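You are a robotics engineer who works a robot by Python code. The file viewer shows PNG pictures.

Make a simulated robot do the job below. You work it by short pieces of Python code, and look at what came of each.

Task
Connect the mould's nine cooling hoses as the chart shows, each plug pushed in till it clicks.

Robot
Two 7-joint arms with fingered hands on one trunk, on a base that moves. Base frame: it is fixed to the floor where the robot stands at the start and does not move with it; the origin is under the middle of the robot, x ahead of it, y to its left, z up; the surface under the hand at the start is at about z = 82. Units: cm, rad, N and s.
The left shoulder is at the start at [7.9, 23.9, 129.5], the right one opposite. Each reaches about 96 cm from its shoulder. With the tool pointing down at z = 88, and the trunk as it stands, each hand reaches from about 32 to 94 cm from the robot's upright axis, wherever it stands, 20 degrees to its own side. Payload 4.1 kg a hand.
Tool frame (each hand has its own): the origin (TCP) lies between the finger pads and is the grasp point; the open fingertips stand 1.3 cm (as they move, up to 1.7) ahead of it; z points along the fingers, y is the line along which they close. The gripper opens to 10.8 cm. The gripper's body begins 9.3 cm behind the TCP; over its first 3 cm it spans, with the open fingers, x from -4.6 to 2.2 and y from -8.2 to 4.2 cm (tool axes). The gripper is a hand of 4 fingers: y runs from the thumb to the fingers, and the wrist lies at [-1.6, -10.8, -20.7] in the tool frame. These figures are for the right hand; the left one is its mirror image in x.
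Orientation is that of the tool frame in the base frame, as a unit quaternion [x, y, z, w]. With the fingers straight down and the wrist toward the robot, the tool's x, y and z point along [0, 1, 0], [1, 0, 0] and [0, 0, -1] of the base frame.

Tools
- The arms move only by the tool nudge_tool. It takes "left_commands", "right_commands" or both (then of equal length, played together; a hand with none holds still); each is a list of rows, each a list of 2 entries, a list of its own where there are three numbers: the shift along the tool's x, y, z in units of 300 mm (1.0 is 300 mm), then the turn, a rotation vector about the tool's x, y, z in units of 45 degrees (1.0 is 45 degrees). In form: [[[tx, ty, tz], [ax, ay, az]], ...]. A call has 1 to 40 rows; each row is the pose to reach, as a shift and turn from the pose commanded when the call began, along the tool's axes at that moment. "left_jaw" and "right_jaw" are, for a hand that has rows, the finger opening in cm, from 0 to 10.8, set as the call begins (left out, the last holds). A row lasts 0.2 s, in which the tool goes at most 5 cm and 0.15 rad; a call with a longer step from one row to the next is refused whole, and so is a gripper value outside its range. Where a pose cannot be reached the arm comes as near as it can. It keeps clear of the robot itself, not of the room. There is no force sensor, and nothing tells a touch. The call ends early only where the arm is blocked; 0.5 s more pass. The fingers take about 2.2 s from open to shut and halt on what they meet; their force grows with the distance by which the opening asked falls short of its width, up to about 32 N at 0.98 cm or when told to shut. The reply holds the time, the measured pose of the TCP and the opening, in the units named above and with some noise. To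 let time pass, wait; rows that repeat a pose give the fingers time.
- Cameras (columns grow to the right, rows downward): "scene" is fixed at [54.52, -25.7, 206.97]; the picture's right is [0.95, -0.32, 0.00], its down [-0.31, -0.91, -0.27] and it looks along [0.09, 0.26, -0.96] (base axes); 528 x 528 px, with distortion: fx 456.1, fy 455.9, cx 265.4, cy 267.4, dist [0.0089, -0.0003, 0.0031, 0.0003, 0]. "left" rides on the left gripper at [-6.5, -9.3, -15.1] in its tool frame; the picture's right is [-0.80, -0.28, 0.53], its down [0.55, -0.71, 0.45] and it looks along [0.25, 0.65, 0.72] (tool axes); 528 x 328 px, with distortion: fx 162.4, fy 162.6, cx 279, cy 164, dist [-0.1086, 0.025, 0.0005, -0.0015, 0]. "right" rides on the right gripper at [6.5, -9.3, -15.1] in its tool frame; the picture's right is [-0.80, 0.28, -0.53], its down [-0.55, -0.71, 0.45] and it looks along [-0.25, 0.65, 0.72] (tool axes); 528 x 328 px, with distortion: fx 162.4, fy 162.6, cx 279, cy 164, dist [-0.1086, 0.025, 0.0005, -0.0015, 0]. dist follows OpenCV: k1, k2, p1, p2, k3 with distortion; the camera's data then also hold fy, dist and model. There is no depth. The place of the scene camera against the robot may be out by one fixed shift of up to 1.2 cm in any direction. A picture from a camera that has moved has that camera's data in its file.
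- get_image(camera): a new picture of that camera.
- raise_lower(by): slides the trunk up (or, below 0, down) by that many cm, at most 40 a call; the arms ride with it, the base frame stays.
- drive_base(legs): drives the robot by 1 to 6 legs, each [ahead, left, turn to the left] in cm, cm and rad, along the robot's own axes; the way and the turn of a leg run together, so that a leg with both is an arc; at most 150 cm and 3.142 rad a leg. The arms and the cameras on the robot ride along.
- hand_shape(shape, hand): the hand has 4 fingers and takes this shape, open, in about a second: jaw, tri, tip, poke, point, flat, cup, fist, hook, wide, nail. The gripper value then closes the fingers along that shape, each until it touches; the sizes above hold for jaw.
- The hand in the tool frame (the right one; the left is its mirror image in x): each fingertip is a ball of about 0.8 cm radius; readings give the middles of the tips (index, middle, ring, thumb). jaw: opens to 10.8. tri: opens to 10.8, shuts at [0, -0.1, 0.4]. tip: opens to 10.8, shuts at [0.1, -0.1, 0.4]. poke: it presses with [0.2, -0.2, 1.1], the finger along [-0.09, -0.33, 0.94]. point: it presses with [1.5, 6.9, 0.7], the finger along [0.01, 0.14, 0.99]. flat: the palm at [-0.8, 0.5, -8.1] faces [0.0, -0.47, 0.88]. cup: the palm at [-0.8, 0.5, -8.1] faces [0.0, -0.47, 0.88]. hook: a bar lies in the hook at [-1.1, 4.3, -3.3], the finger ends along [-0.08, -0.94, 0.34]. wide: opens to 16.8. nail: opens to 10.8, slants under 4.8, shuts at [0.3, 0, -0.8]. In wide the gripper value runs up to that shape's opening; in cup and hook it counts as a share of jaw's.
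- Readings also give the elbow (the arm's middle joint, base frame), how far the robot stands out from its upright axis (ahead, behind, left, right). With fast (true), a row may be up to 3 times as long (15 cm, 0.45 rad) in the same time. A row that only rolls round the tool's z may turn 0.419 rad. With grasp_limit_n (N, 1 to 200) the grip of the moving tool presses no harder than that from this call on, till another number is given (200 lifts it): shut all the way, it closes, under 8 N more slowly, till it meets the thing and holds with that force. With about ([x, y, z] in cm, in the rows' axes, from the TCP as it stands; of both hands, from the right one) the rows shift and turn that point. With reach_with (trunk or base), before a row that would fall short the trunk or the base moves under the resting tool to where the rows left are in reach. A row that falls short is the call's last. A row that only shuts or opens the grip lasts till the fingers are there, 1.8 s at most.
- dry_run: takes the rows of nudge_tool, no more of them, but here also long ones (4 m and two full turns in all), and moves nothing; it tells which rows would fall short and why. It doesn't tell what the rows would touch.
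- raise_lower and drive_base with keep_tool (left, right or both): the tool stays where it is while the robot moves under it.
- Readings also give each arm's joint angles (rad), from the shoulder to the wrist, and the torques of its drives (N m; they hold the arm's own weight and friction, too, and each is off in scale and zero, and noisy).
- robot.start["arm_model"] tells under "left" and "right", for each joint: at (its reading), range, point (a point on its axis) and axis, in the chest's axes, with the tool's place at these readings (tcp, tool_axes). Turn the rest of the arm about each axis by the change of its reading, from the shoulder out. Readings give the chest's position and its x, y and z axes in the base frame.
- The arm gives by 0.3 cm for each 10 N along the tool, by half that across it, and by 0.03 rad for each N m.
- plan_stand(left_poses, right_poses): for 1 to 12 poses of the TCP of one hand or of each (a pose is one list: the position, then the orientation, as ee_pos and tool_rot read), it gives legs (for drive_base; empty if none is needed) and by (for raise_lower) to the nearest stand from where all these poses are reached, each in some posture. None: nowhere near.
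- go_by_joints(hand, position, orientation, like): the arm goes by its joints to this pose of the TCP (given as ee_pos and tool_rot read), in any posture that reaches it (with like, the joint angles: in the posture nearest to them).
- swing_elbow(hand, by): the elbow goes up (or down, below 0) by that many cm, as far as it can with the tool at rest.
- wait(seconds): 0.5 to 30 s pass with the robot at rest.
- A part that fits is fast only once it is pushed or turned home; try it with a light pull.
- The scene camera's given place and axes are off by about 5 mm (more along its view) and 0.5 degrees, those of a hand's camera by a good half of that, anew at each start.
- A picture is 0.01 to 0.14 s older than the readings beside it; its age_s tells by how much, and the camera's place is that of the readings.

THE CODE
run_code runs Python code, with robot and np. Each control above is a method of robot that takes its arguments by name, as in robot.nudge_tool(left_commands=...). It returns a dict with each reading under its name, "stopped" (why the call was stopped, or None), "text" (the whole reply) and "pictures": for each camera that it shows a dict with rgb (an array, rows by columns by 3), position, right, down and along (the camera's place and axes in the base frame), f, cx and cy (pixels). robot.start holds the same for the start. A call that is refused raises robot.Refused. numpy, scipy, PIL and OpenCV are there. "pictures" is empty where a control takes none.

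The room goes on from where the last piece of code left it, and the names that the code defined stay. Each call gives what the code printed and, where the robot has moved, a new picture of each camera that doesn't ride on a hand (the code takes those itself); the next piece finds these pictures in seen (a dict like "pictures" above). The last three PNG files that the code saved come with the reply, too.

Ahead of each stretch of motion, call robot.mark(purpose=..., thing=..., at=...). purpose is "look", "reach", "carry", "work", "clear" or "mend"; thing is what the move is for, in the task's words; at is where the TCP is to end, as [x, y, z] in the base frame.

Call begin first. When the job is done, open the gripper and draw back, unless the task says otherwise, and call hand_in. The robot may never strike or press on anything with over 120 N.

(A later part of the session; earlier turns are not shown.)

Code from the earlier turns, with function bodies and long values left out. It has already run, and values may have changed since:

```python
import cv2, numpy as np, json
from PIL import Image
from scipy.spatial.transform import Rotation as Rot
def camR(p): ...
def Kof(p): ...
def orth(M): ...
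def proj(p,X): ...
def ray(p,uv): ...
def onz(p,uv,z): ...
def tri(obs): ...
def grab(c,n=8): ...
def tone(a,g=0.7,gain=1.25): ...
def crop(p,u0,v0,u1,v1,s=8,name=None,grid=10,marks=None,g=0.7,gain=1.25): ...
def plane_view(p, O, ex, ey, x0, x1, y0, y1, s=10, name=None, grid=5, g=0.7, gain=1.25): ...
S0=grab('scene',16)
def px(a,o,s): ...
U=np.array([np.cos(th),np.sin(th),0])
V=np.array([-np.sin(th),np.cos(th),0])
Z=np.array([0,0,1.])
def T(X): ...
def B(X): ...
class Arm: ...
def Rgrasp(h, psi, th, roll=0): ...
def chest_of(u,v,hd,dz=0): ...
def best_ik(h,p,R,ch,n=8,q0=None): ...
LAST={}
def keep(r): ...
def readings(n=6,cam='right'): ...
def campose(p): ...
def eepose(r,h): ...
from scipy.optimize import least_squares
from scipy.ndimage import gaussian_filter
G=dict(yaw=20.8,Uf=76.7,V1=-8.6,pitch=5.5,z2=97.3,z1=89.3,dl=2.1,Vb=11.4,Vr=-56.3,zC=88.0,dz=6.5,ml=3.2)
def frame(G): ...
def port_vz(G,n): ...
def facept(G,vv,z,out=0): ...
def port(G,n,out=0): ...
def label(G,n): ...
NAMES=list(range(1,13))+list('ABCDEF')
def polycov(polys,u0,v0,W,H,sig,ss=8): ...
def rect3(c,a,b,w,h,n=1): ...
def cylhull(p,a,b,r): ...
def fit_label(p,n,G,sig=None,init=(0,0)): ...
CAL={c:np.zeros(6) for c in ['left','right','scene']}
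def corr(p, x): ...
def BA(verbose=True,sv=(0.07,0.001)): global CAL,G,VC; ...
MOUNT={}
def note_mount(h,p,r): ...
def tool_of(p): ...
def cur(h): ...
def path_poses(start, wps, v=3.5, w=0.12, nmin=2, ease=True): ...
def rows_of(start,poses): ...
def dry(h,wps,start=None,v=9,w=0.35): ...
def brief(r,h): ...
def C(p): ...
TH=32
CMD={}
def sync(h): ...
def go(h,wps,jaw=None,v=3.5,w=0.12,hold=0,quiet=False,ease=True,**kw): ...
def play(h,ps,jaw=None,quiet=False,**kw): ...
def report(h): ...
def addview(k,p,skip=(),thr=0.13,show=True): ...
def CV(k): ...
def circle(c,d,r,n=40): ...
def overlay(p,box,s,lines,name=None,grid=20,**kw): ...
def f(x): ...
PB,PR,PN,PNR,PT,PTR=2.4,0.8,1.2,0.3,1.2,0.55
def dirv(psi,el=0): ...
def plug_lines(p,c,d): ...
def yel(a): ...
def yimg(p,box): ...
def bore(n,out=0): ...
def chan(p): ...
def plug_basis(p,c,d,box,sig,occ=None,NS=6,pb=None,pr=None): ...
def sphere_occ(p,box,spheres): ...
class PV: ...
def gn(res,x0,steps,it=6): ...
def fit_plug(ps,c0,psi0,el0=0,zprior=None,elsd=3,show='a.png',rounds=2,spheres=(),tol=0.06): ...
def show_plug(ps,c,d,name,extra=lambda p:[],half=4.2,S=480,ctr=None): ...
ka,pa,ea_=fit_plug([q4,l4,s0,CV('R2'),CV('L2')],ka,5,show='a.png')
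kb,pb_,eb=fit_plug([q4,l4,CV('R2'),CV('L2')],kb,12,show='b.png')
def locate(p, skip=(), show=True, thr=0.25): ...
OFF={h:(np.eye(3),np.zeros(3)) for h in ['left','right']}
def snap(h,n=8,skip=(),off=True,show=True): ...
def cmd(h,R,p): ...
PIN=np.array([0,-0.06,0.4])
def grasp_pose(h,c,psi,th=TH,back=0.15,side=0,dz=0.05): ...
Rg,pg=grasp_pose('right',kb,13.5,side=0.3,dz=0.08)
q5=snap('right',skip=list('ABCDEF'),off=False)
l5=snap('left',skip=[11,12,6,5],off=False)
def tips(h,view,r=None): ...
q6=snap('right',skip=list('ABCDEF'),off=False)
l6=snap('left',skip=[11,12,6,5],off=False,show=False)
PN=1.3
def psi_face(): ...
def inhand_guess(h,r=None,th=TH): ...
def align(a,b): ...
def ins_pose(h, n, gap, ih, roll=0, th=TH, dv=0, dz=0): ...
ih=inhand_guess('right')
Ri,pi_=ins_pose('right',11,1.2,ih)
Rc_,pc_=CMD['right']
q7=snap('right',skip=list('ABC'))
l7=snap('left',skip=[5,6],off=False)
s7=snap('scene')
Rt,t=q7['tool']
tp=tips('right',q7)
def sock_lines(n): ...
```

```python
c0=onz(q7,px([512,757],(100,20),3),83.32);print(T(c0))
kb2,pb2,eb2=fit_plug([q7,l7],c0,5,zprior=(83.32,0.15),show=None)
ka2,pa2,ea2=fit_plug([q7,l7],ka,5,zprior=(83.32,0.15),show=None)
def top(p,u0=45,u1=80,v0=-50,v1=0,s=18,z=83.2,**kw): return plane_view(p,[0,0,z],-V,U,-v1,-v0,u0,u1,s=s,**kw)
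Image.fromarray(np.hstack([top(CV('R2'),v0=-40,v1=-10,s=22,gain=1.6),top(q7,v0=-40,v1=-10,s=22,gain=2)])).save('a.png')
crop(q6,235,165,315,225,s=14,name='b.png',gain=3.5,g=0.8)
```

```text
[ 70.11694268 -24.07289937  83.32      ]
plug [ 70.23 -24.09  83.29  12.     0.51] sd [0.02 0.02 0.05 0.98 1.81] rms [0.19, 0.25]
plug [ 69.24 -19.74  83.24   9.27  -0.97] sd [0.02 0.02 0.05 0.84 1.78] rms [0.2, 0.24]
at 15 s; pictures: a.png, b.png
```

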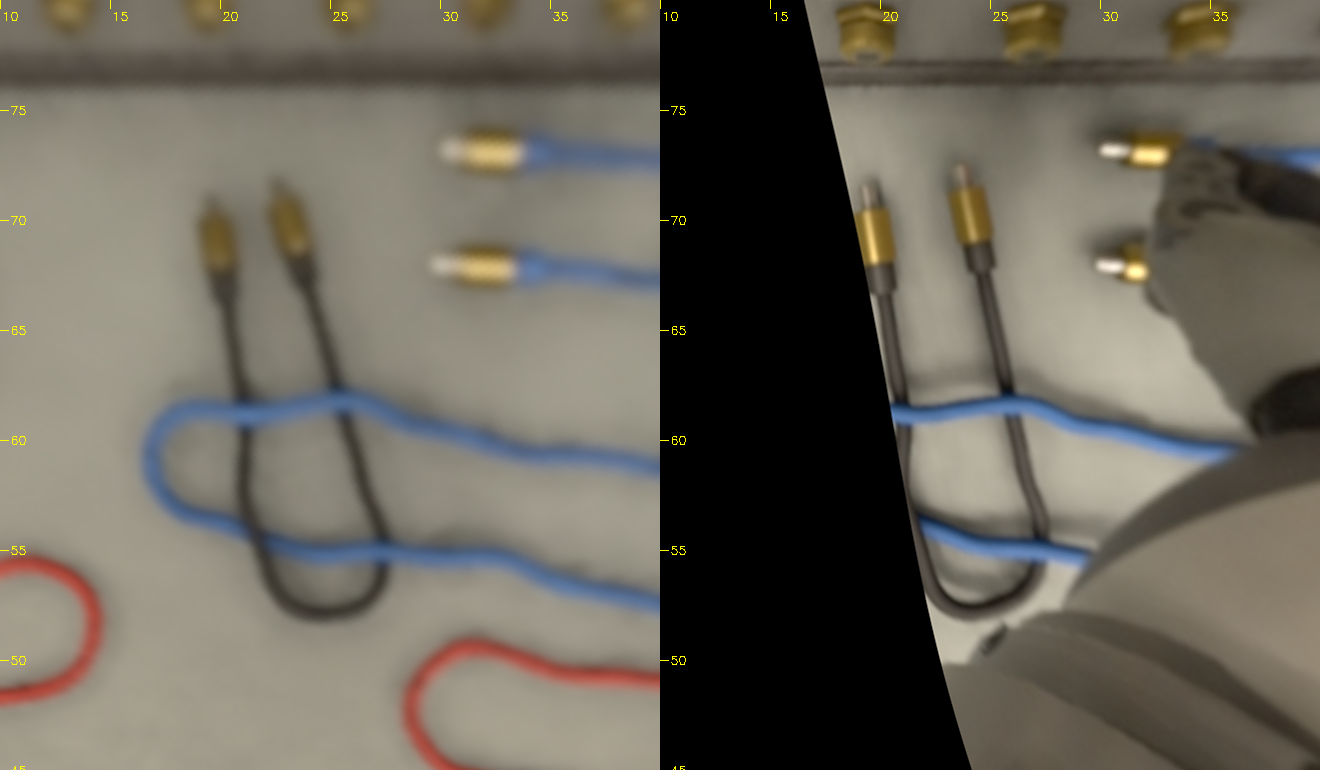

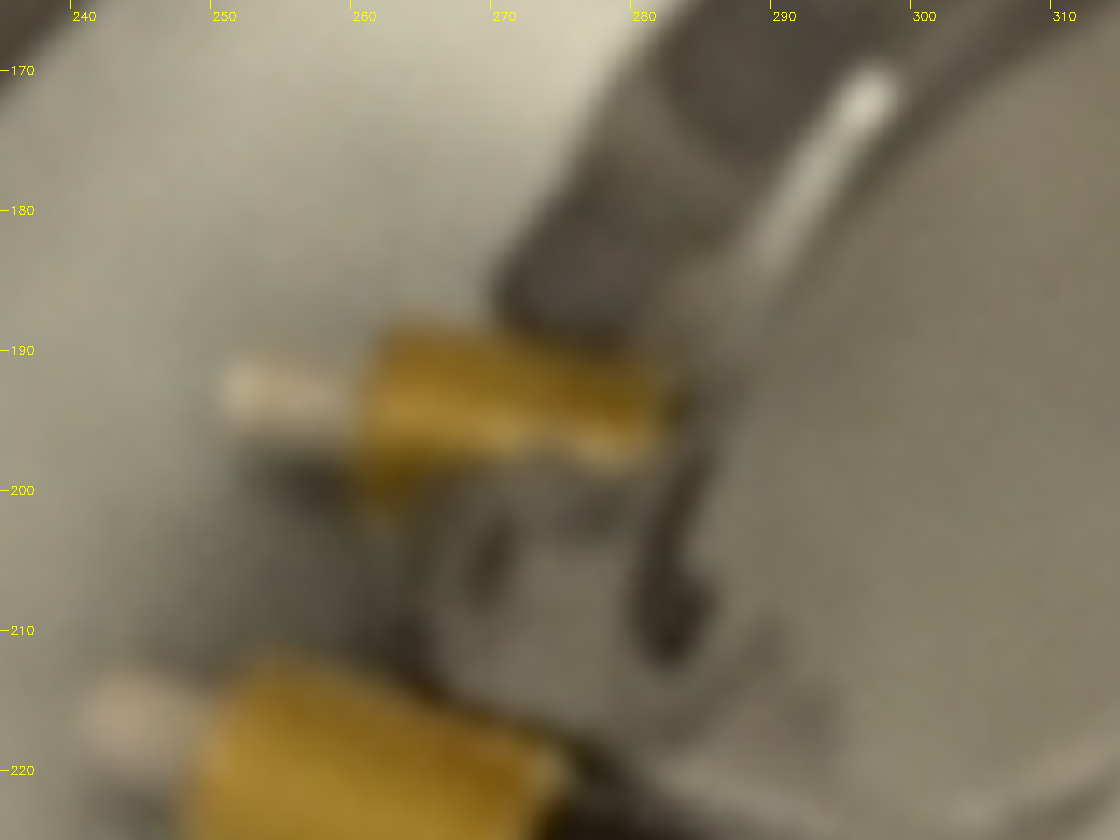

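```python
TH=22
Rg=Rgrasp('right',12,TH);pg=kb2+Z*0.0+Rg[:,2]*0.6
robot.mark(purpose='mend',thing='plug of the black hose for socket 11',at=pg.round(1).tolist())
r=keep(robot.hand_shape(shape='nail',hand='right'));print(r['right_fingertips'],r['right_gripper_width'])
r=go('right',[cmd('right',Rg,pg-Rg[:,2]*4.5)],jaw=2.6,v=1.3,hold=2)
print(r['right_fingertips'])
q8=snap('right',skip=list('ABCDEF'));l8=snap('left',skip=[5,6,11,12],off=False,show=False);s8=snap('scene')
tp=tips('right',q8)
show_plug([q8,l8,s8],kb2,dirv(12),'a.png',extra=lambda p:[(circle(c,c-p['position'],0.75),(255,0,255)) for c in tp],S=620,ctr=(tp[0]+tp[1])/2,half=5)
```

```text
[[0.01, 6.01, 0.39], [-0.92, -0.37, -5.22], [-2.69, -0.83, -6.0], [-0.71, -5.85, 0.26]] 10.08
NOTE ["right joints allow a turn about the tool's z of: [4.363, -1.745]"]
right t 18.1 T [ 68.64 -24.25  86.8 ] err [-0.18  0.15 -0.01] [-0.14  0.09 -0.08] [-2.  2.  3.] w 2.45 tips [0.23, 1.97, -0.8] [-0.05, -2.13, -0.89] 
  q [1.57, 0.37, -1.64, 1.34, -2.07, 1.66, -0.31] tau [22.04, 6.67, 7.56, -1.44, -0.19, 0.46, -0.15] chest z 118.46
[[0.23, 1.97, -0.8], [-0.84, -0.42, -5.1], [-2.69, -0.83, -6.0], [-0.05, -2.13, -0.89]]
  right labels {4: 0.02, 5: 0.07, 6: 0.05, 8: 0.1, 9: 0.08, 10: 0.08, 11: 0.06, 12: 0.17} corr [-0.16 -0.07  0.03] [0.9 0.4 1.9]
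  off [ 0.01  0.14 -0.02] [-2.4 -0.   1.3]
at 18 s; pictures: scene, a.png
```

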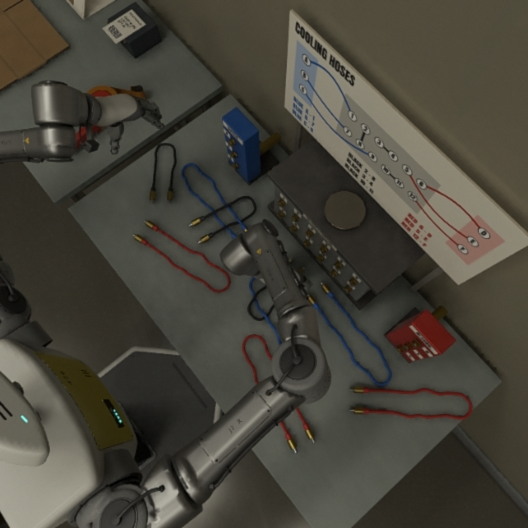

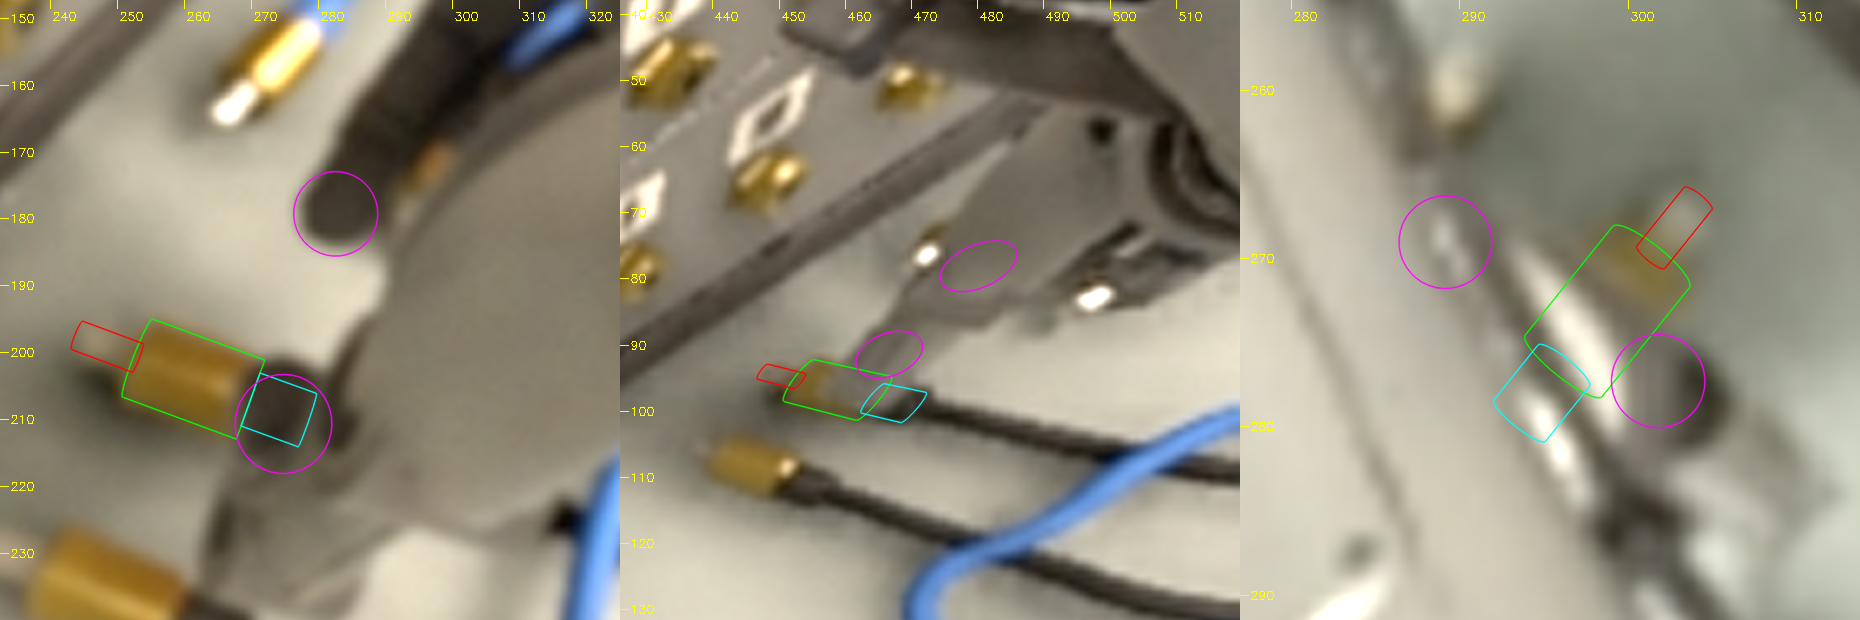

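```python
def pin(h): return np.array([0.12*(1 if h=='right' else -1),-0.07,-0.85])
def grasp_pose(h,c,psi,th=None,back=0.15,side=0,dz=0.0,skew=3):
    th=TH if th is None else th
    R=Rgrasp(h,psi-(skew if h=='right' else -skew),th);return R,c-dirv(psi)*back+Z*dz-R@pin(h)+R[:,1]*side
kb3,pb3,eb3=fit_plug([q8,q7],kb2,12,zprior=(83.32,0.1),show=None)
Rg,pg=grasp_pose('right',kb3,pb3,dz=0.0)
r=go('right',[cmd('right',Rg,pg-Rg[:,2]*2.0),cmd('right',Rg,pg)],v=1.0)
print(r['right_fingertips'])
q9=snap('right',skip=list('ABCDEF'),off=False);l9=snap('left',skip=[5,6,11,12],off=False,show=False)
print('true TCP - aim',T(q9['tool'][1]-pg))
tp=tips('right',q9);print([T(a).round(2) for a in tp])
show_plug([q9,l9],kb3,dirv(pb3),'a.png',extra=lambda p:[(circle(c,c-p['position'],0.75),(255,0,255)) for c in tp],S=620)
```

```text
plug [ 70.24 -24.09  83.21  10.13  -6.22] sd [0.02 0.02 0.06 0.8  1.41] rms [0.4, 0.26]
NOTE ["right joints allow a turn about the tool's z of: [4.189, -1.745]"]
right t 19.8 T [ 70.07 -24.32  82.93] err [-0.32 -0.06  0.47] [-0.13  0.02  0.6 ] [8. 2. 3.] w 2.52 tips [0.24, 2.12, -0.74] [-0.05, -2.13, -0.89] 
  q [1.51, 0.3, -1.65, 1.18, -2.08, 1.63, -0.31] tau [17.29, 3.29, 4.67, -0.68, 0.23, -0.56, -0.44] chest z 118.45
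[[0.24, 2.12, -0.74], [-0.84, -0.42, -5.1], [-2.69, -0.83, -6.0], [-0.05, -2.13, -0.89]]
  right labels {10: 0.01, 11: 0.03, 12: 0.03} corr [-0.15 -0.12 -0.11] [ 1.  -0.4  0. ]
true TCP - aim [-0.11512166 -0.15124146  0.63730586]
[array([ 70.4 , -26.43,  83.77]), array([ 69.54, -22.25,  83.85])]
at 20 s; pictures: scene, a.png
```

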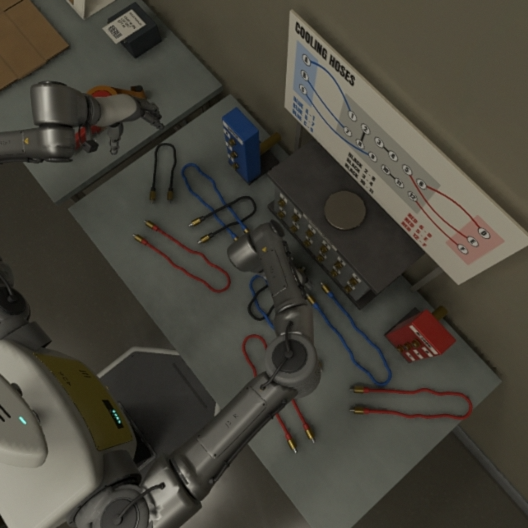

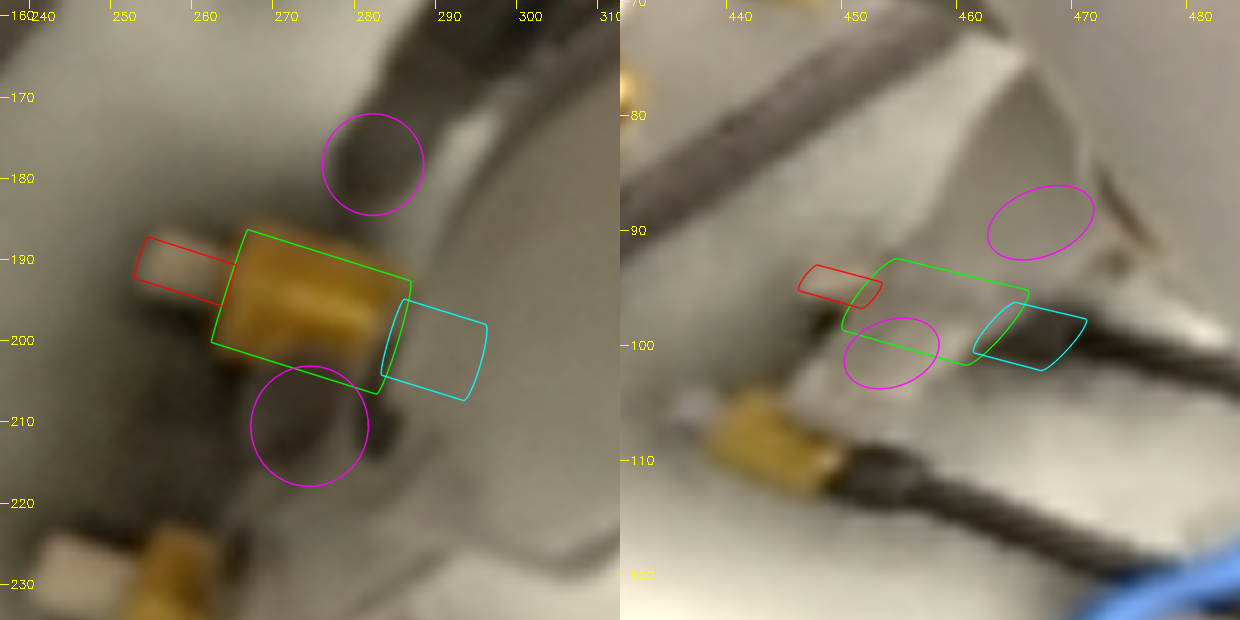

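```python
Rc_,pc_=CMD['right'];pc2=pc_+Z*0.35+V*0.12
r=play('right',[(Rc_,pc2)]*3,jaw=0,grasp_limit_n=6)
print(r['right_fingertips'])
q10=snap('right',skip=list('ABCDEF'),off=False,show=False)
w0=r['right_gripper_width']
if w0>0.6:
    r=play('right',[(Rc_,pc2+Z*0.8*k) for k in (1,2,3)])
    print(r['right_fingertips'])
q11=snap('right',skip=list('ABCDEF'),off=False);l11=snap('left',skip=[5,6,11,12],off=False,show=False);s11=snap('scene')
tp=tips('right',q11);print([T(a).round(2) for a in tp])
Image.fromarray(np.hstack([crop(q10,240,165,310,235,s=9,gain=3.5,g=0.8),crop(q11,240,165,310,235,s=9,gain=3.5,g=0.8),crop(l11,430,65,500,135,s=9,gain=2,g=0.8)])).save('a.png')
```

```text
NOTE ["right joints allow a turn about the tool's z of: [4.189, -1.745]"]
right t 20.9 T [ 70.23 -24.21  82.88] err [-0.04 -0.06  0.1 ] [-0.09 -0.01  0.16] [4. 2. 5.] w 0.97 tips [0.3, 1.31, -0.74] [0.1, -1.38, -0.91] 
  q [1.51, 0.29, -1.65, 1.17, -2.08, 1.63, -0.31] tau [20.97, 5.39, 6.13, -0.19, 0.05, 0.12, -0.23] chest z 118.5
[[0.3, 1.31, -0.74], [-0.81, -0.37, -5.2], [-2.73, -0.82, -6.1], [0.1, -1.38, -0.91]]
NOTE ["right joints allow a turn about the tool's z of: [4.189, -4.014]"]
right t 21.9 T [ 70.26 -24.16  85.33] err [-0.03  0.07  0.28] [-0.04 -0.03  0.08] [1. 3. 3.] w 0.88 tips [0.18, 1.33, -0.67] [0.09, -1.43, -0.77] 
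  q [1.54, 0.31, -1.63, 1.2, -2.06, 1.66, -0.32] tau [22.89, 5.85, 7.36, -1.92, -0.22, 0.48, -0.09] chest z 118.5
[[0.18, 1.33, -0.67], [-0.93, -0.33, -5.87], [-2.69, -0.63, -6.64], [0.09, -1.43, -0.77]]
  right labels {8: 0.06, 9: 0.09, 10: 0.11, 11: 0.09, 12: 0.03} corr [-0.12 -0.03  0.05] [-1.3 -0.4  0.8]
[array([ 70.46, -25.43,  86.03]), array([ 70.  , -22.71,  86.1 ])]
at 22 s; pictures: scene, a.png
```

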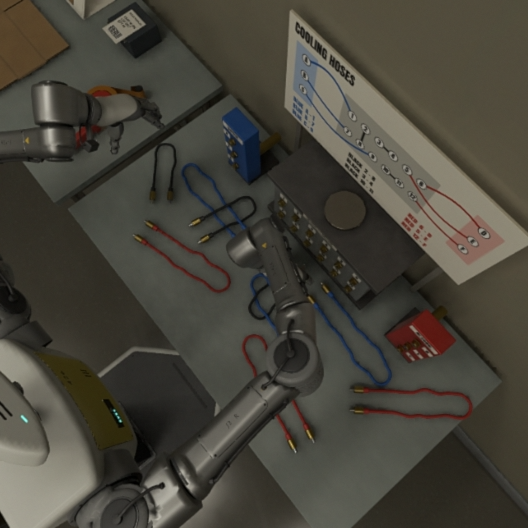

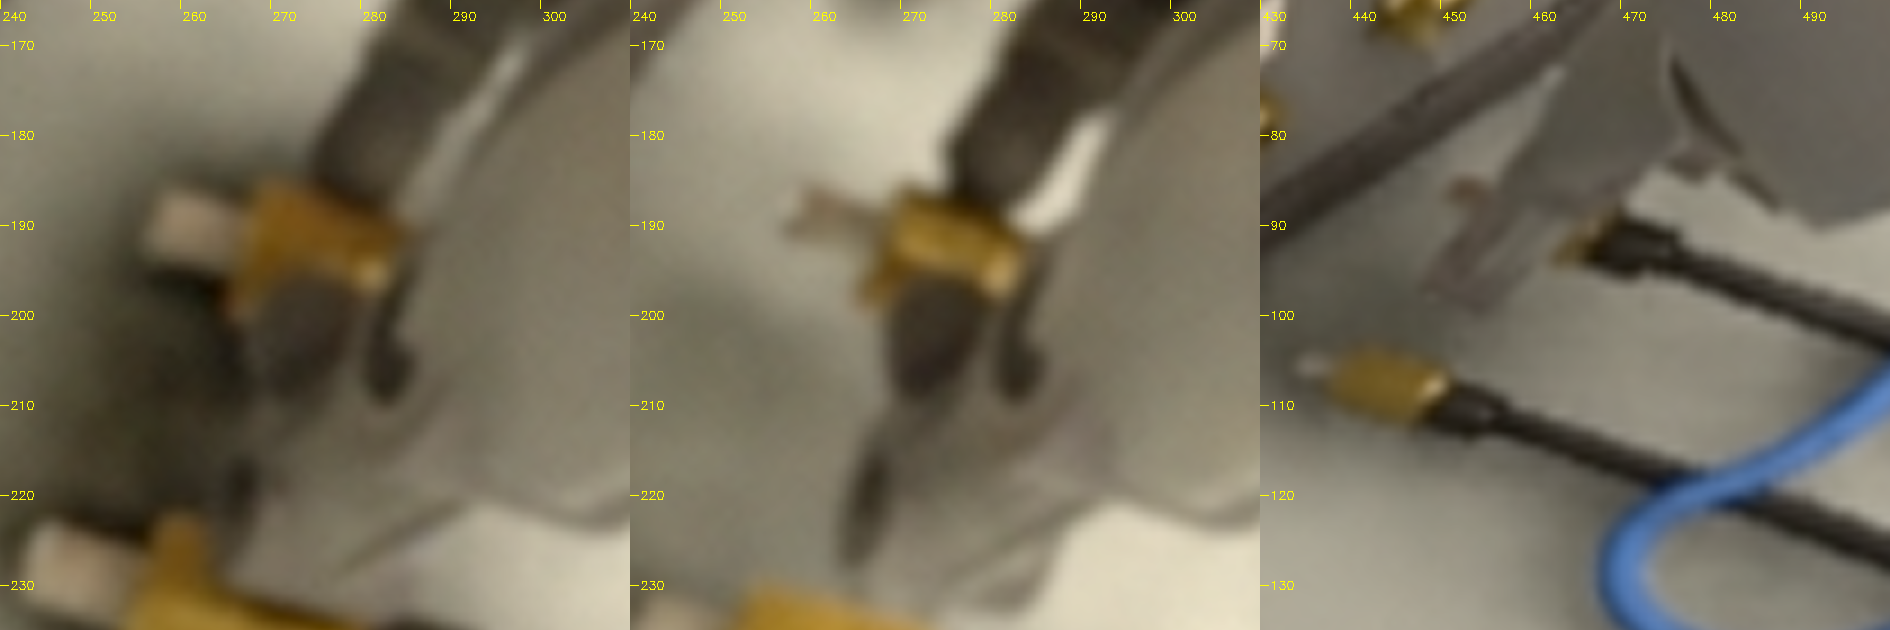

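```python
X,e=tri([(q11,(257.7,188.4)),(l11,(451,86))]);print(T(X),e)
Rt,t=q11['tool']
def fit_pts(obs,x0):
    # obs: (view, station along the axis from the body's centre or None, pixel)
    def res(x):
        c=B(x[:3]);d=dirv(x[3],x[4]);R=[]
        for p,s_,uv in obs:
            if s_ is None:
                a,b=proj(p,c-d*2),proj(p,c+d*2);n=np.array([-(b-a)[1],(b-a)[0]]);R.append([(np.array(uv)-a)@n/np.linalg.norm(n)])
            else: R.append(proj(p,c+d*s_)-uv)
        return np.concatenate(R)
    s=least_squares(res,x0,x_scale=[.1,.1,.1,2,2]);print(s.x.round(2),s.fun.round(2));return B(s.x[:3]),dirv(s.x[3],s.x[4])
c,d=fit_pts([(q11,2.5,(257.7,188.4)),(q11,1.2,(267.4,191.5)),(l11,None,(452.5,86.2)),(l11,-2.5,(476,93.5)),(l11,-1.2,(466.5,91.3))],[70,-24,86,10,10])
print('in tool',Rt.T@(c-t),Rt.T@d,np.degrees(np.arctan2((Rt.T@d)[2],(Rt.T@d)[0])))
show_plug([q11,l11,s11],c,d,'a.png',extra=lambda p:[(circle(c,c-p['position'],0.75),(255,0,255)) for c in tp],S=620,half=3.6)
crop(l11,400,20,528,150,s=8,name='b.png',gain=1.8)
```

```text
[ 72.4908146  -23.5537813   86.03637051] [array([ 0.1 , -0.05]), array([-0.06,  0.02])]
[ 70.29 -24.37  85.33  19.76  15.57] [-0.42 -0.13  0.46  0.09  0.41 -1.33 -0.31  1.49  0.01]
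in tool [-0.12220087  0.25169139 -0.03306554] [ 0.97216431 -0.21063947  0.10260396] 6.024794661878996
at 22 s; pictures: a.png, b.png
```

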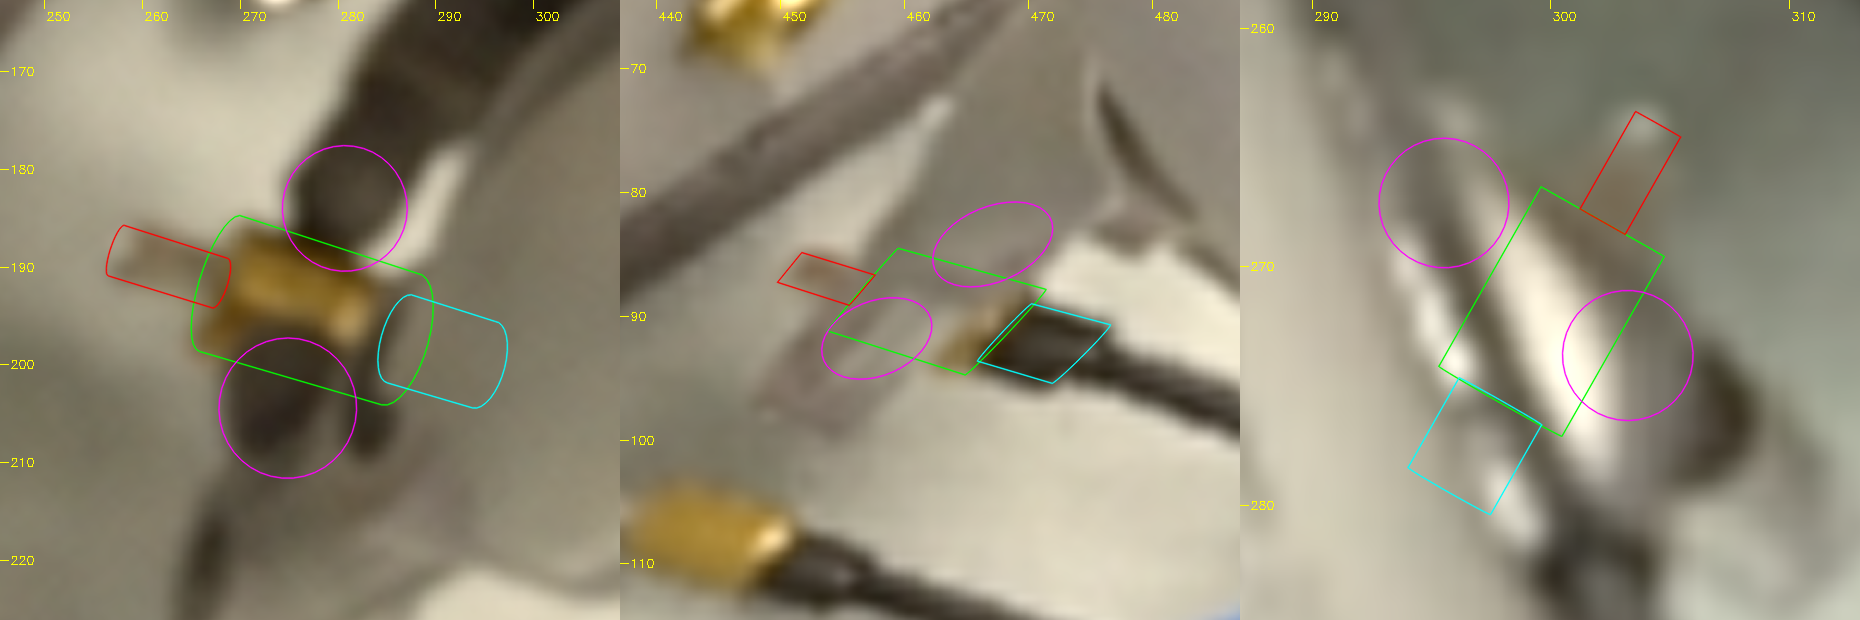

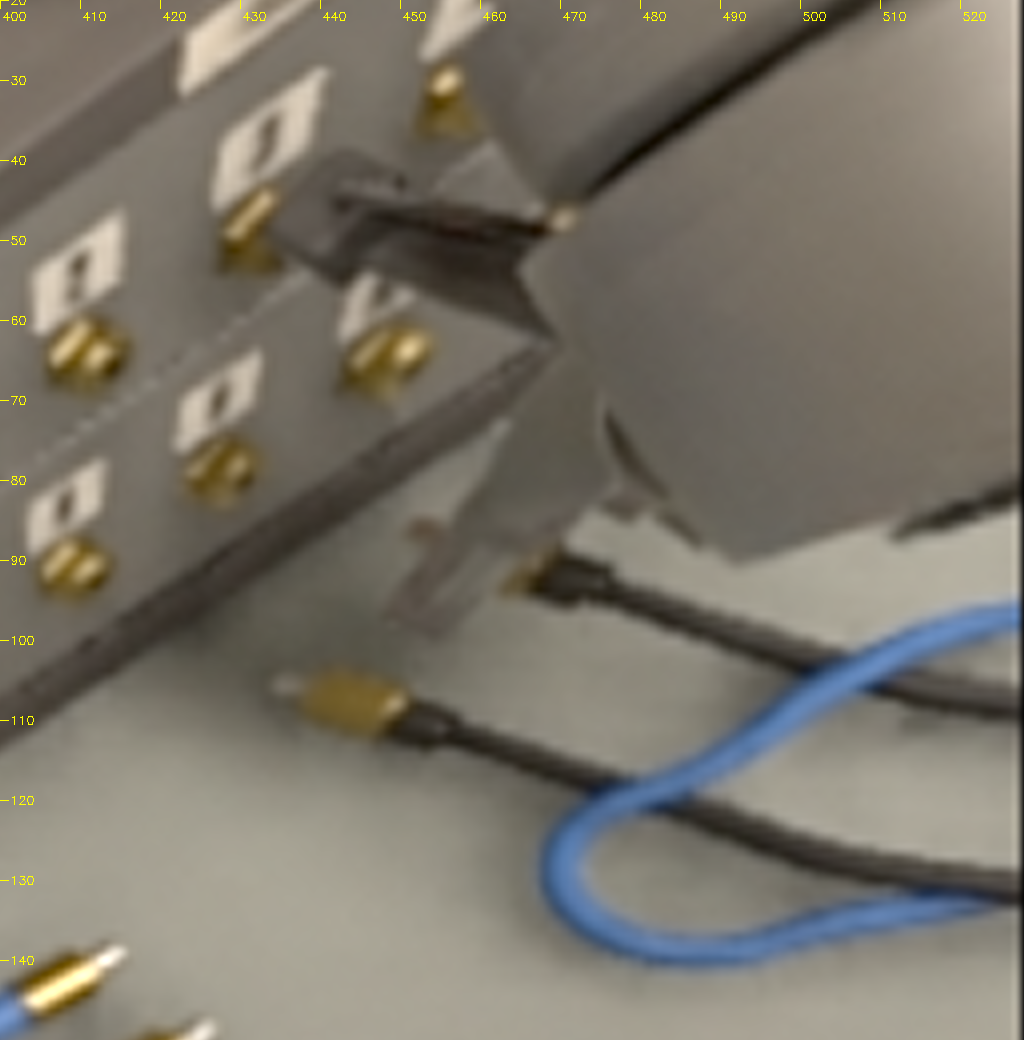

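```python
ZC=83.72   # height of the fingertip middles when the nails stand on the table
def nail_pose(h,pt,psi,th=10,dz=0,skew=2):
    R=Rgrasp(h,psi-(skew if h=='right' else -skew),th);return R,np.array([pt[0],pt[1],ZC+dz])-R@pin(h)
mid=(tp[0]+tp[1])/2
R1_,p1=nail_pose('right',mid-U*0.1,10,dz=0.1)
robot.mark(purpose='mend',thing='plug of the black hose for socket 11',at=(p1-dirv(10)*1.9).round(1).tolist())
r=go('right',[cmd('right',R1_,p1)],v=0.9,w=0.07,quiet=True)
r=play('right',[CMD['right']]*2,jaw=2.6)
q12=snap('right',skip=list('ABCDEF'))
c12,ps12,e12=fit_plug([q12],B([70.0,-24.1,83.3]),10,zprior=(83.3,0.03),elsd=1,show='a.png',spheres=[(c,0.8) for c in tips('right',q12)])
print([T(a).round(2) for a in tips('right',q12)])
```

```text
NOTE ["right joints allow a turn about the tool's z of: [3.84, -3.84]"]
NOTE ["right joints allow a turn about the tool's z of: [3.84, -3.84]"]
right t 24.9 T [ 70.06 -24.28  82.93] err [-0.11  0.07 -0.  ] [-0.09 -0.08 -0.11] [ 3.  3. -2.] w 2.75 tips [0.2, 2.14, -0.89] [-0.02, -2.21, -0.94] 
  q [1.51, 0.26, -1.61, 1.01, -1.96, 1.67, -0.57] tau [23.29, 6.17, 6.95, -1.06, 0.02, 0.38, -0.14] chest z 118.5
  right labels {10: 0.03, 11: 0.14, 12: 0.11} corr [-0.01 -0.02 -0.07] [0.9 0.7 0.4]
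  off [-0.08  0.08  0.06] [ 2.1  3.  -2. ]
plug [ 70.45 -24.13  83.28  36.62   4.03] sd [0.02 0.03 0.03 1.02 0.83] rms [0.43]
[array([ 70.41, -26.32,  83.94]), array([ 69.6 , -22.04,  83.98])]
at 25 s; pictures: scene, a.png
```

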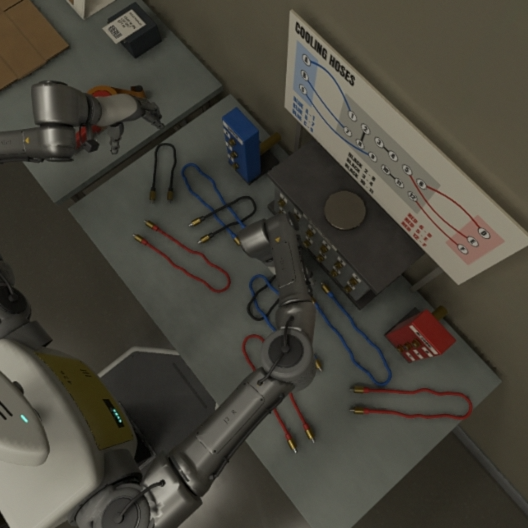

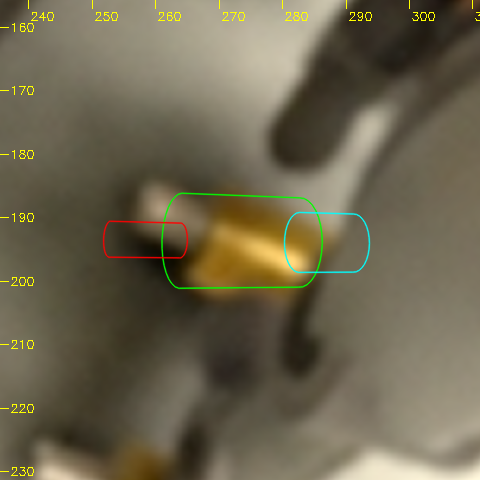

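```python
a=onz(q12,(258.6,186.6),83.3);b=onz(q12,(267.3,192.0),83.3);print(T(a),T(b),np.linalg.norm(a-b))
l12=snap('left',skip=[5,6,11,12],off=False,show=False)
HANDPOLY={'right':np.array([[300,160],[292,176],[286,187],[283,193],[280,202],[277,215],[277,240],[340,240],[340,160]],float)}
HANDPOLY['left']=np.c_[558-HANDPOLY['right'][:,0],HANDPOLY['right'][:,1]]
_init=PV.__init__
def _init2(s,p,c,d,spheres=(),**kw):
    _init(s,p,c,d,spheres=spheres,**kw)
    if p['cam'] in HANDPOLY:
        m=np.zeros(p['rgb'].shape[:2],np.uint8);cv2.fillPoly(m,[HANDPOLY[p['cam']].astype(np.int32)],1)
        m=gaussian_filter(m.astype(float),1.0);u0,v0,W,H=s.box;s.w=s.w*np.clip(1-4*m[v0:v0+H,u0:u0+W],0,1)
PV.__init__=_init2
c12,ps12,e12=fit_plug([q12],b-dirv(3)*1.2,3,zprior=(83.3,0.03),elsd=1,show=None,spheres=[(c,0.8) for c in tips('right',q12)])
show_plug([q12,l12],c12,dirv(ps12),'a.png',S=600)
```

```text
[ 72.30763237 -23.82926682  83.3       ] [ 71.15374755 -23.86164846  83.3       ] 1.1543390977544854
plug [ 7.005e+01 -2.416e+01  8.330e+01  2.290e+01  4.000e-02] sd [0.05 0.05 0.03 2.28 0.98] rms [0.34]
at 25 s; pictures: a.png
```

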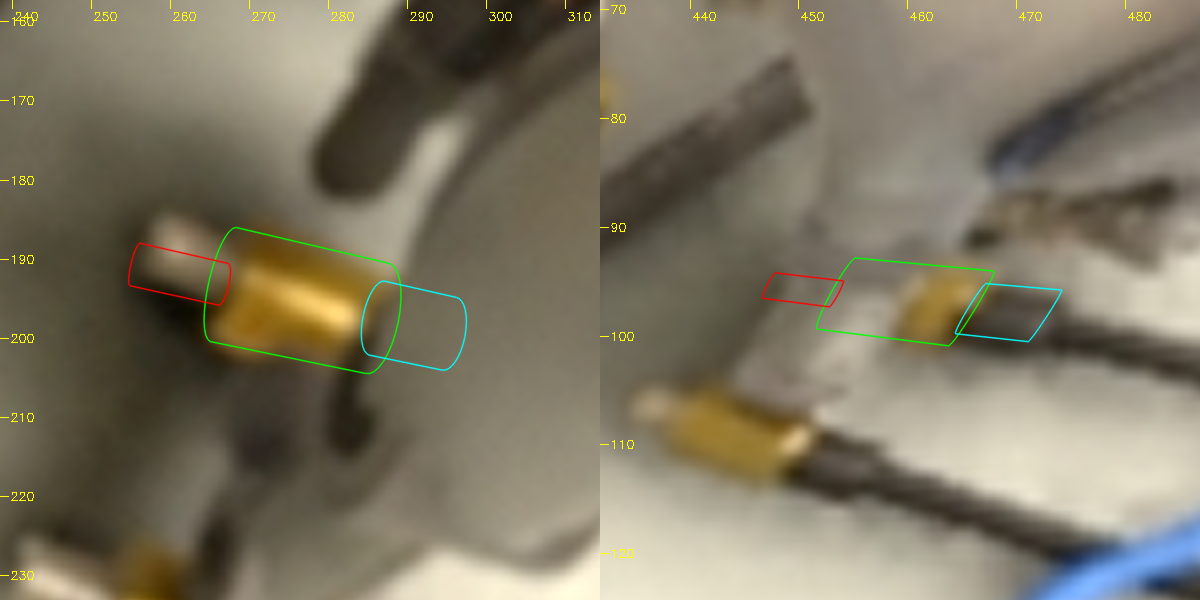

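```python
c12=B([69.9,-24.08,83.3]);d12=dirv(10)
R1_,p1=nail_pose('right',c12-d12*1.92,10,dz=-0.05)
r=go('right',[cmd('right',R1_,p1+Z*0.2+d12*0.6),cmd('right',R1_,p1)],v=0.8,jaw=2.3)
q13=snap('right',skip=list('ABCDEF'),off=False);l13=snap('left',skip=[5,6,11,12],off=False,show=False)
tp=tips('right',q13);print([T(a).round(2) for a in tp])
show_plug([q13,l13],c12,d12,'a.png',S=600,ctr=c12-d12,extra=lambda p:[(circle(c,c-p['position'],0.75),(255,0,255)) for c in tp])
```

```text
NOTE ["right joints allow a turn about the tool's z of: [3.84, -3.84]"]
right t 26.2 T [ 68.18 -24.57  82.75] err [0.07 0.   0.01] [ 0.04 -0.02 -0.  ] [-1. -3. -6.] w 2.37 tips [0.18, 1.87, -0.76] [-0.02, -2.03, -0.91] 
  q [1.5, 0.29, -1.62, 1.11, -1.96, 1.69, -0.5] tau [22.31, 6.28, 6.81, -1.04, 0.08, 0.41, -0.11] chest z 118.5
  right labels {11: 0.04, 12: 0.06} corr [ 0.02 -0.01 -0.02] [ 1.1  0.2 -0.4]
[array([ 68.49, -26.42,  83.58]), array([ 67.74, -22.59,  83.68])]
at 26 s; pictures: scene, a.png
```

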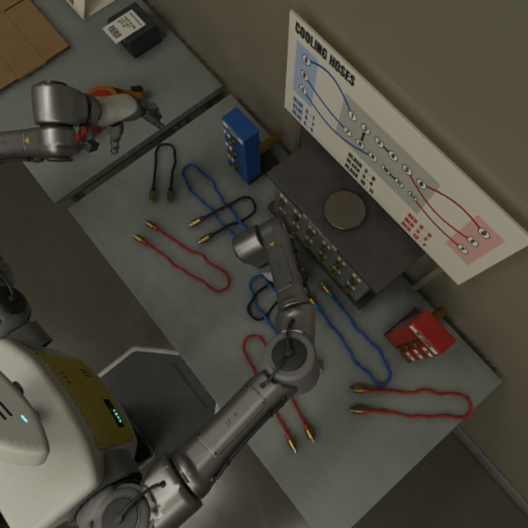

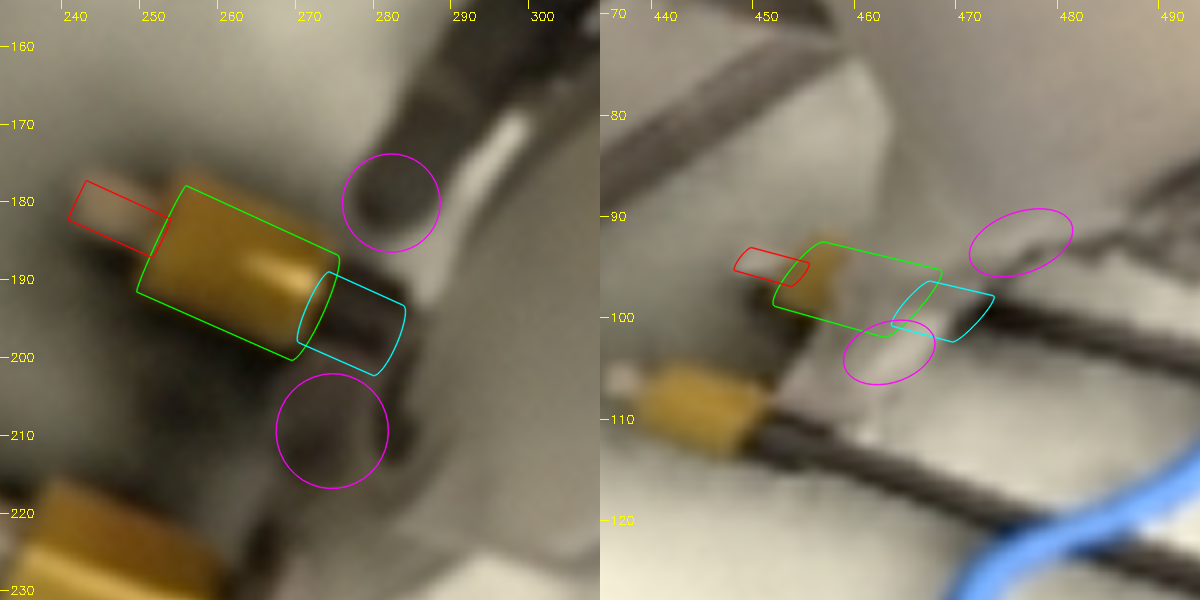

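```python
Rc_,pc_=CMD['right']
r=play('right',[(Rc_,pc_)],jaw=0,grasp_limit_n=8)
q14=snap('right',skip=list('ABCDEF'),off=False,show=False)
robot.mark(purpose='carry',thing='black hose plug to socket 11',at=(bore(11,3.2)-Z*0.4).round(1).tolist())
if r['right_gripper_width']>0.25:
    r=play('right',[(Rc_,pc_+Z*0.8*k) for k in (1,2,3)],grasp_limit_n=20)
q15=snap('right',skip=list('ABCDEF'),off=False);l15=snap('left',skip=[5,6,11,12],off=False,show=False);s15=snap('scene')
tp=tips('right',q15);print([T(a).round(2) for a in tp])
Image.fromarray(np.hstack([crop(q14,230,160,300,230,s=9,gain=3.5,g=0.8),crop(q15,230,160,300,230,s=9,gain=3.5,g=0.8),crop(l15,430,65,500,135,s=9,gain=2,g=0.8)])).save('a.png')
```

```text
NOTE ["right joints allow a turn about the tool's z of: [3.84, -3.84]"]
right t 27.7 T [ 67.99 -24.52  82.75] err [-0.09  0.01  0.02] [-0.2   0.08 -0.02] [ 1. -1. -5.] w 0.72 tips [0.28, 1.25, -0.73] [0.23, -1.15, -0.93] 
  q [1.5, 0.29, -1.62, 1.11, -1.96, 1.69, -0.5] tau [22.79, 5.5, 7.01, -1.33, 0.07, 0.4, -0.16] chest z 118.5
NOTE ["right joints allow a turn about the tool's z of: [3.84, -3.84]"]
right t 28.8 T [ 68.01 -24.51  85.15] err [-0.13  0.03 -0.01] [-0.11  0.06  0.01] [-0. -2. -2.] w 0.57 tips [0.28, 1.25, -0.73] [0.19, -1.16, -0.83] 
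  q [1.54, 0.31, -1.61, 1.14, -1.94, 1.72, -0.5] tau [22.72, 6.06, 7.24, -1.89, -0.1, 0.51, -0.16] chest z 118.5
  right labels {9: 0.04, 10: 0.03, 11: 0.04, 12: 0.04} corr [-0.06 -0.12  0.  ] [-1.   0.2  1.6]
[array([ 68.43, -25.78,  85.94]), array([ 67.99, -23.41,  86.02])]
at 29 s; pictures: scene, a.png
```

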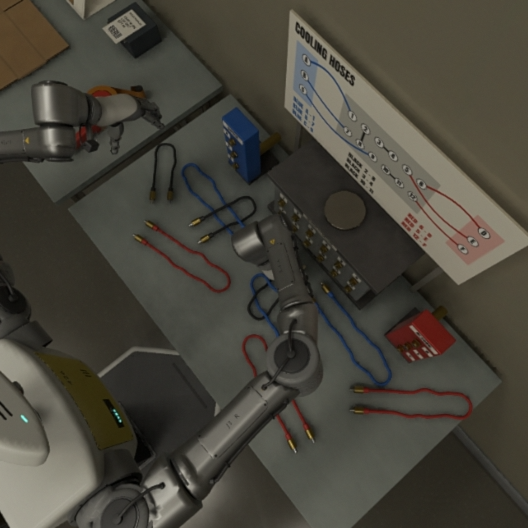

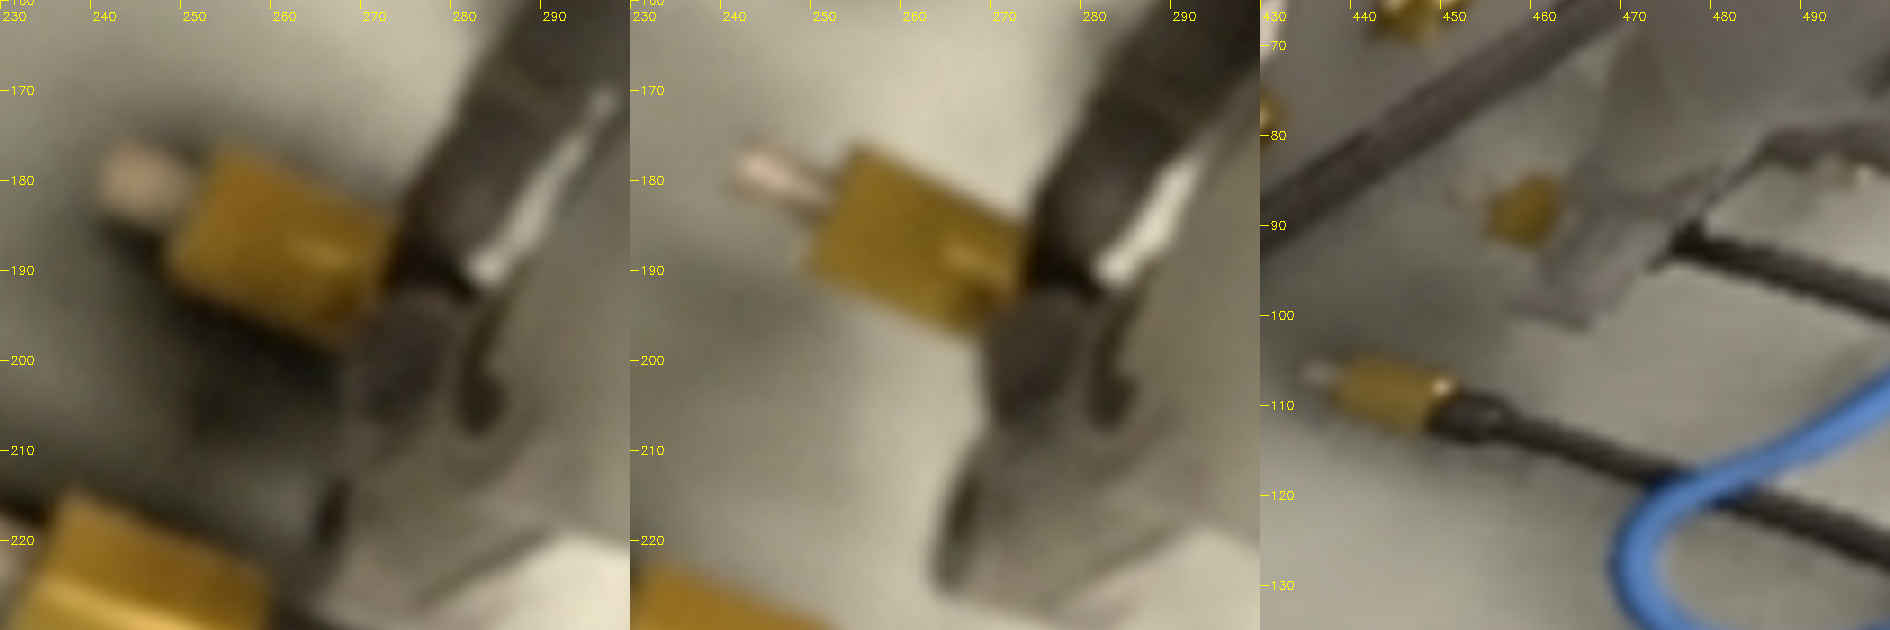

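```python
Rt,t=q15['tool']
X,e=tri([(q15,(242.3,177.6)),(l15,(451.7,85.7))]);print('tip',T(X),e,Rt.T@(X-t))
mid=(tp[0]+tp[1])/2
c,ps_,el_=fit_plug([q15],X-dirv(10,3)*2.5,10,3,zprior=(X[2]-0.1,0.1),elsd=5,show=None,spheres=[(c,0.8) for c in tp])
d=dirv(ps_,el_);print(Rt.T@(c-t),Rt.T@d)
c,d=fit_pts([(q15,2.5,(242.3,177.6)),(q15,1.2,(251.7,182.4)),(q15,-1.2,(271.3,191.8)),(l15,2.5,(451.7,85.7)),(l15,None,(459,88.6)),(l15,None,(478,91.6))],np.r_[T(c),10,3])
print(Rt.T@(c-t),Rt.T@d,np.degrees(np.arcsin((Rt.T@d)[1:])))
show_plug([q15,l15,s15],c,d,'a.png',S=600,ctr=c-d*0.5,extra=lambda p:[(circle(c,c-p['position'],0.75),(255,0,255)) for c in tp])
# mould top, ring, chart
for nm,obs in {'top front left':[(C(S0),(265.5,172.3)),(CV('L2'),px([652,272],(200,0),4)),(CV('R2'),px([634,270],(0,0),4))],
 'top back left':[(CV('L2'),px([510,206],(200,0),4)),(CV('R2'),px([828,186],(0,0),4))],
 'ring':[(C(S0),px([910,325],(262,180),11)),(CV('R2'),px([1057,428],(0,0),4)),(CV('L0'),(373.3,57.6))],
 'ring front':[(C(S0),px([748,478],(262,180),11)),(CV('R2'),px([1012,466],(0,0),4))],
 'chart bl':[(C(S0),px([336,427],(200,0),4)),(CV('L2'),px([369,264],(200,0),4)),(CV('R0'),np.array([305,72])/3-1/3)],
 'chart tl':[(C(S0),px([358,40],(200,0),4)),(CV('L0'),np.array([608,44])/3-1/3)]}.items():
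    X,e=tri(obs);print(nm,T(X).round(2),e)
```

```text
tip [ 72.32079647 -23.53836857  86.24014402] [array([-0.07,  0.03]), array([ 0.04, -0.02])] [ 4.4313082  -0.43333771 -0.27930291]
plug [ 70.02 -23.97  86.02   8.73  -1.25] sd [0.02 0.06 0.09 1.31 1.84] rms [0.33]
[ 2.09368934 -0.32177005 -0.48363773] [ 0.97961525 -0.01470571  0.20034396]
[ 70.04 -24.02  85.98   1.05 -10.74] [-0.62 -0.39  0.27 -0.02  0.17  0.28  0.24  0.95 -0.57  0.01]
[ 2.09292584 -0.27136178 -0.44103409] [0.92635224 0.1165979  0.35815702] [ 6.69579829 20.98705555]
top front left [ 76.03  -2.82 104.61] [array([0.88, 0.76]), array([-0.12,  0.36]), array([-1.3 , -1.31])]
top back left [ 91.35  -2.87 104.57] [array([-0.42, -0.64]), array([-0.36,  0.78])]
ring [ 83.8  -22.63 105.79] [array([-0.68,  0.32]), array([0.61, 0.21]), array([-0.6 ,  0.11])]
ring front [ 79.3  -22.35 105.08] [array([-1.2 , -2.19]), array([1.8 , 2.38])]
chart bl [ 90.2    7.31 107.75] [array([ 0.2, -0.2]), array([ 0.15, -0.16]), array([-0.49,  0.11])]
chart tl [ 90.1    7.29 137.69] [array([0.12, 0.5 ]), array([-0.55, -0.06])]
at 29 s; pictures: a.png
```

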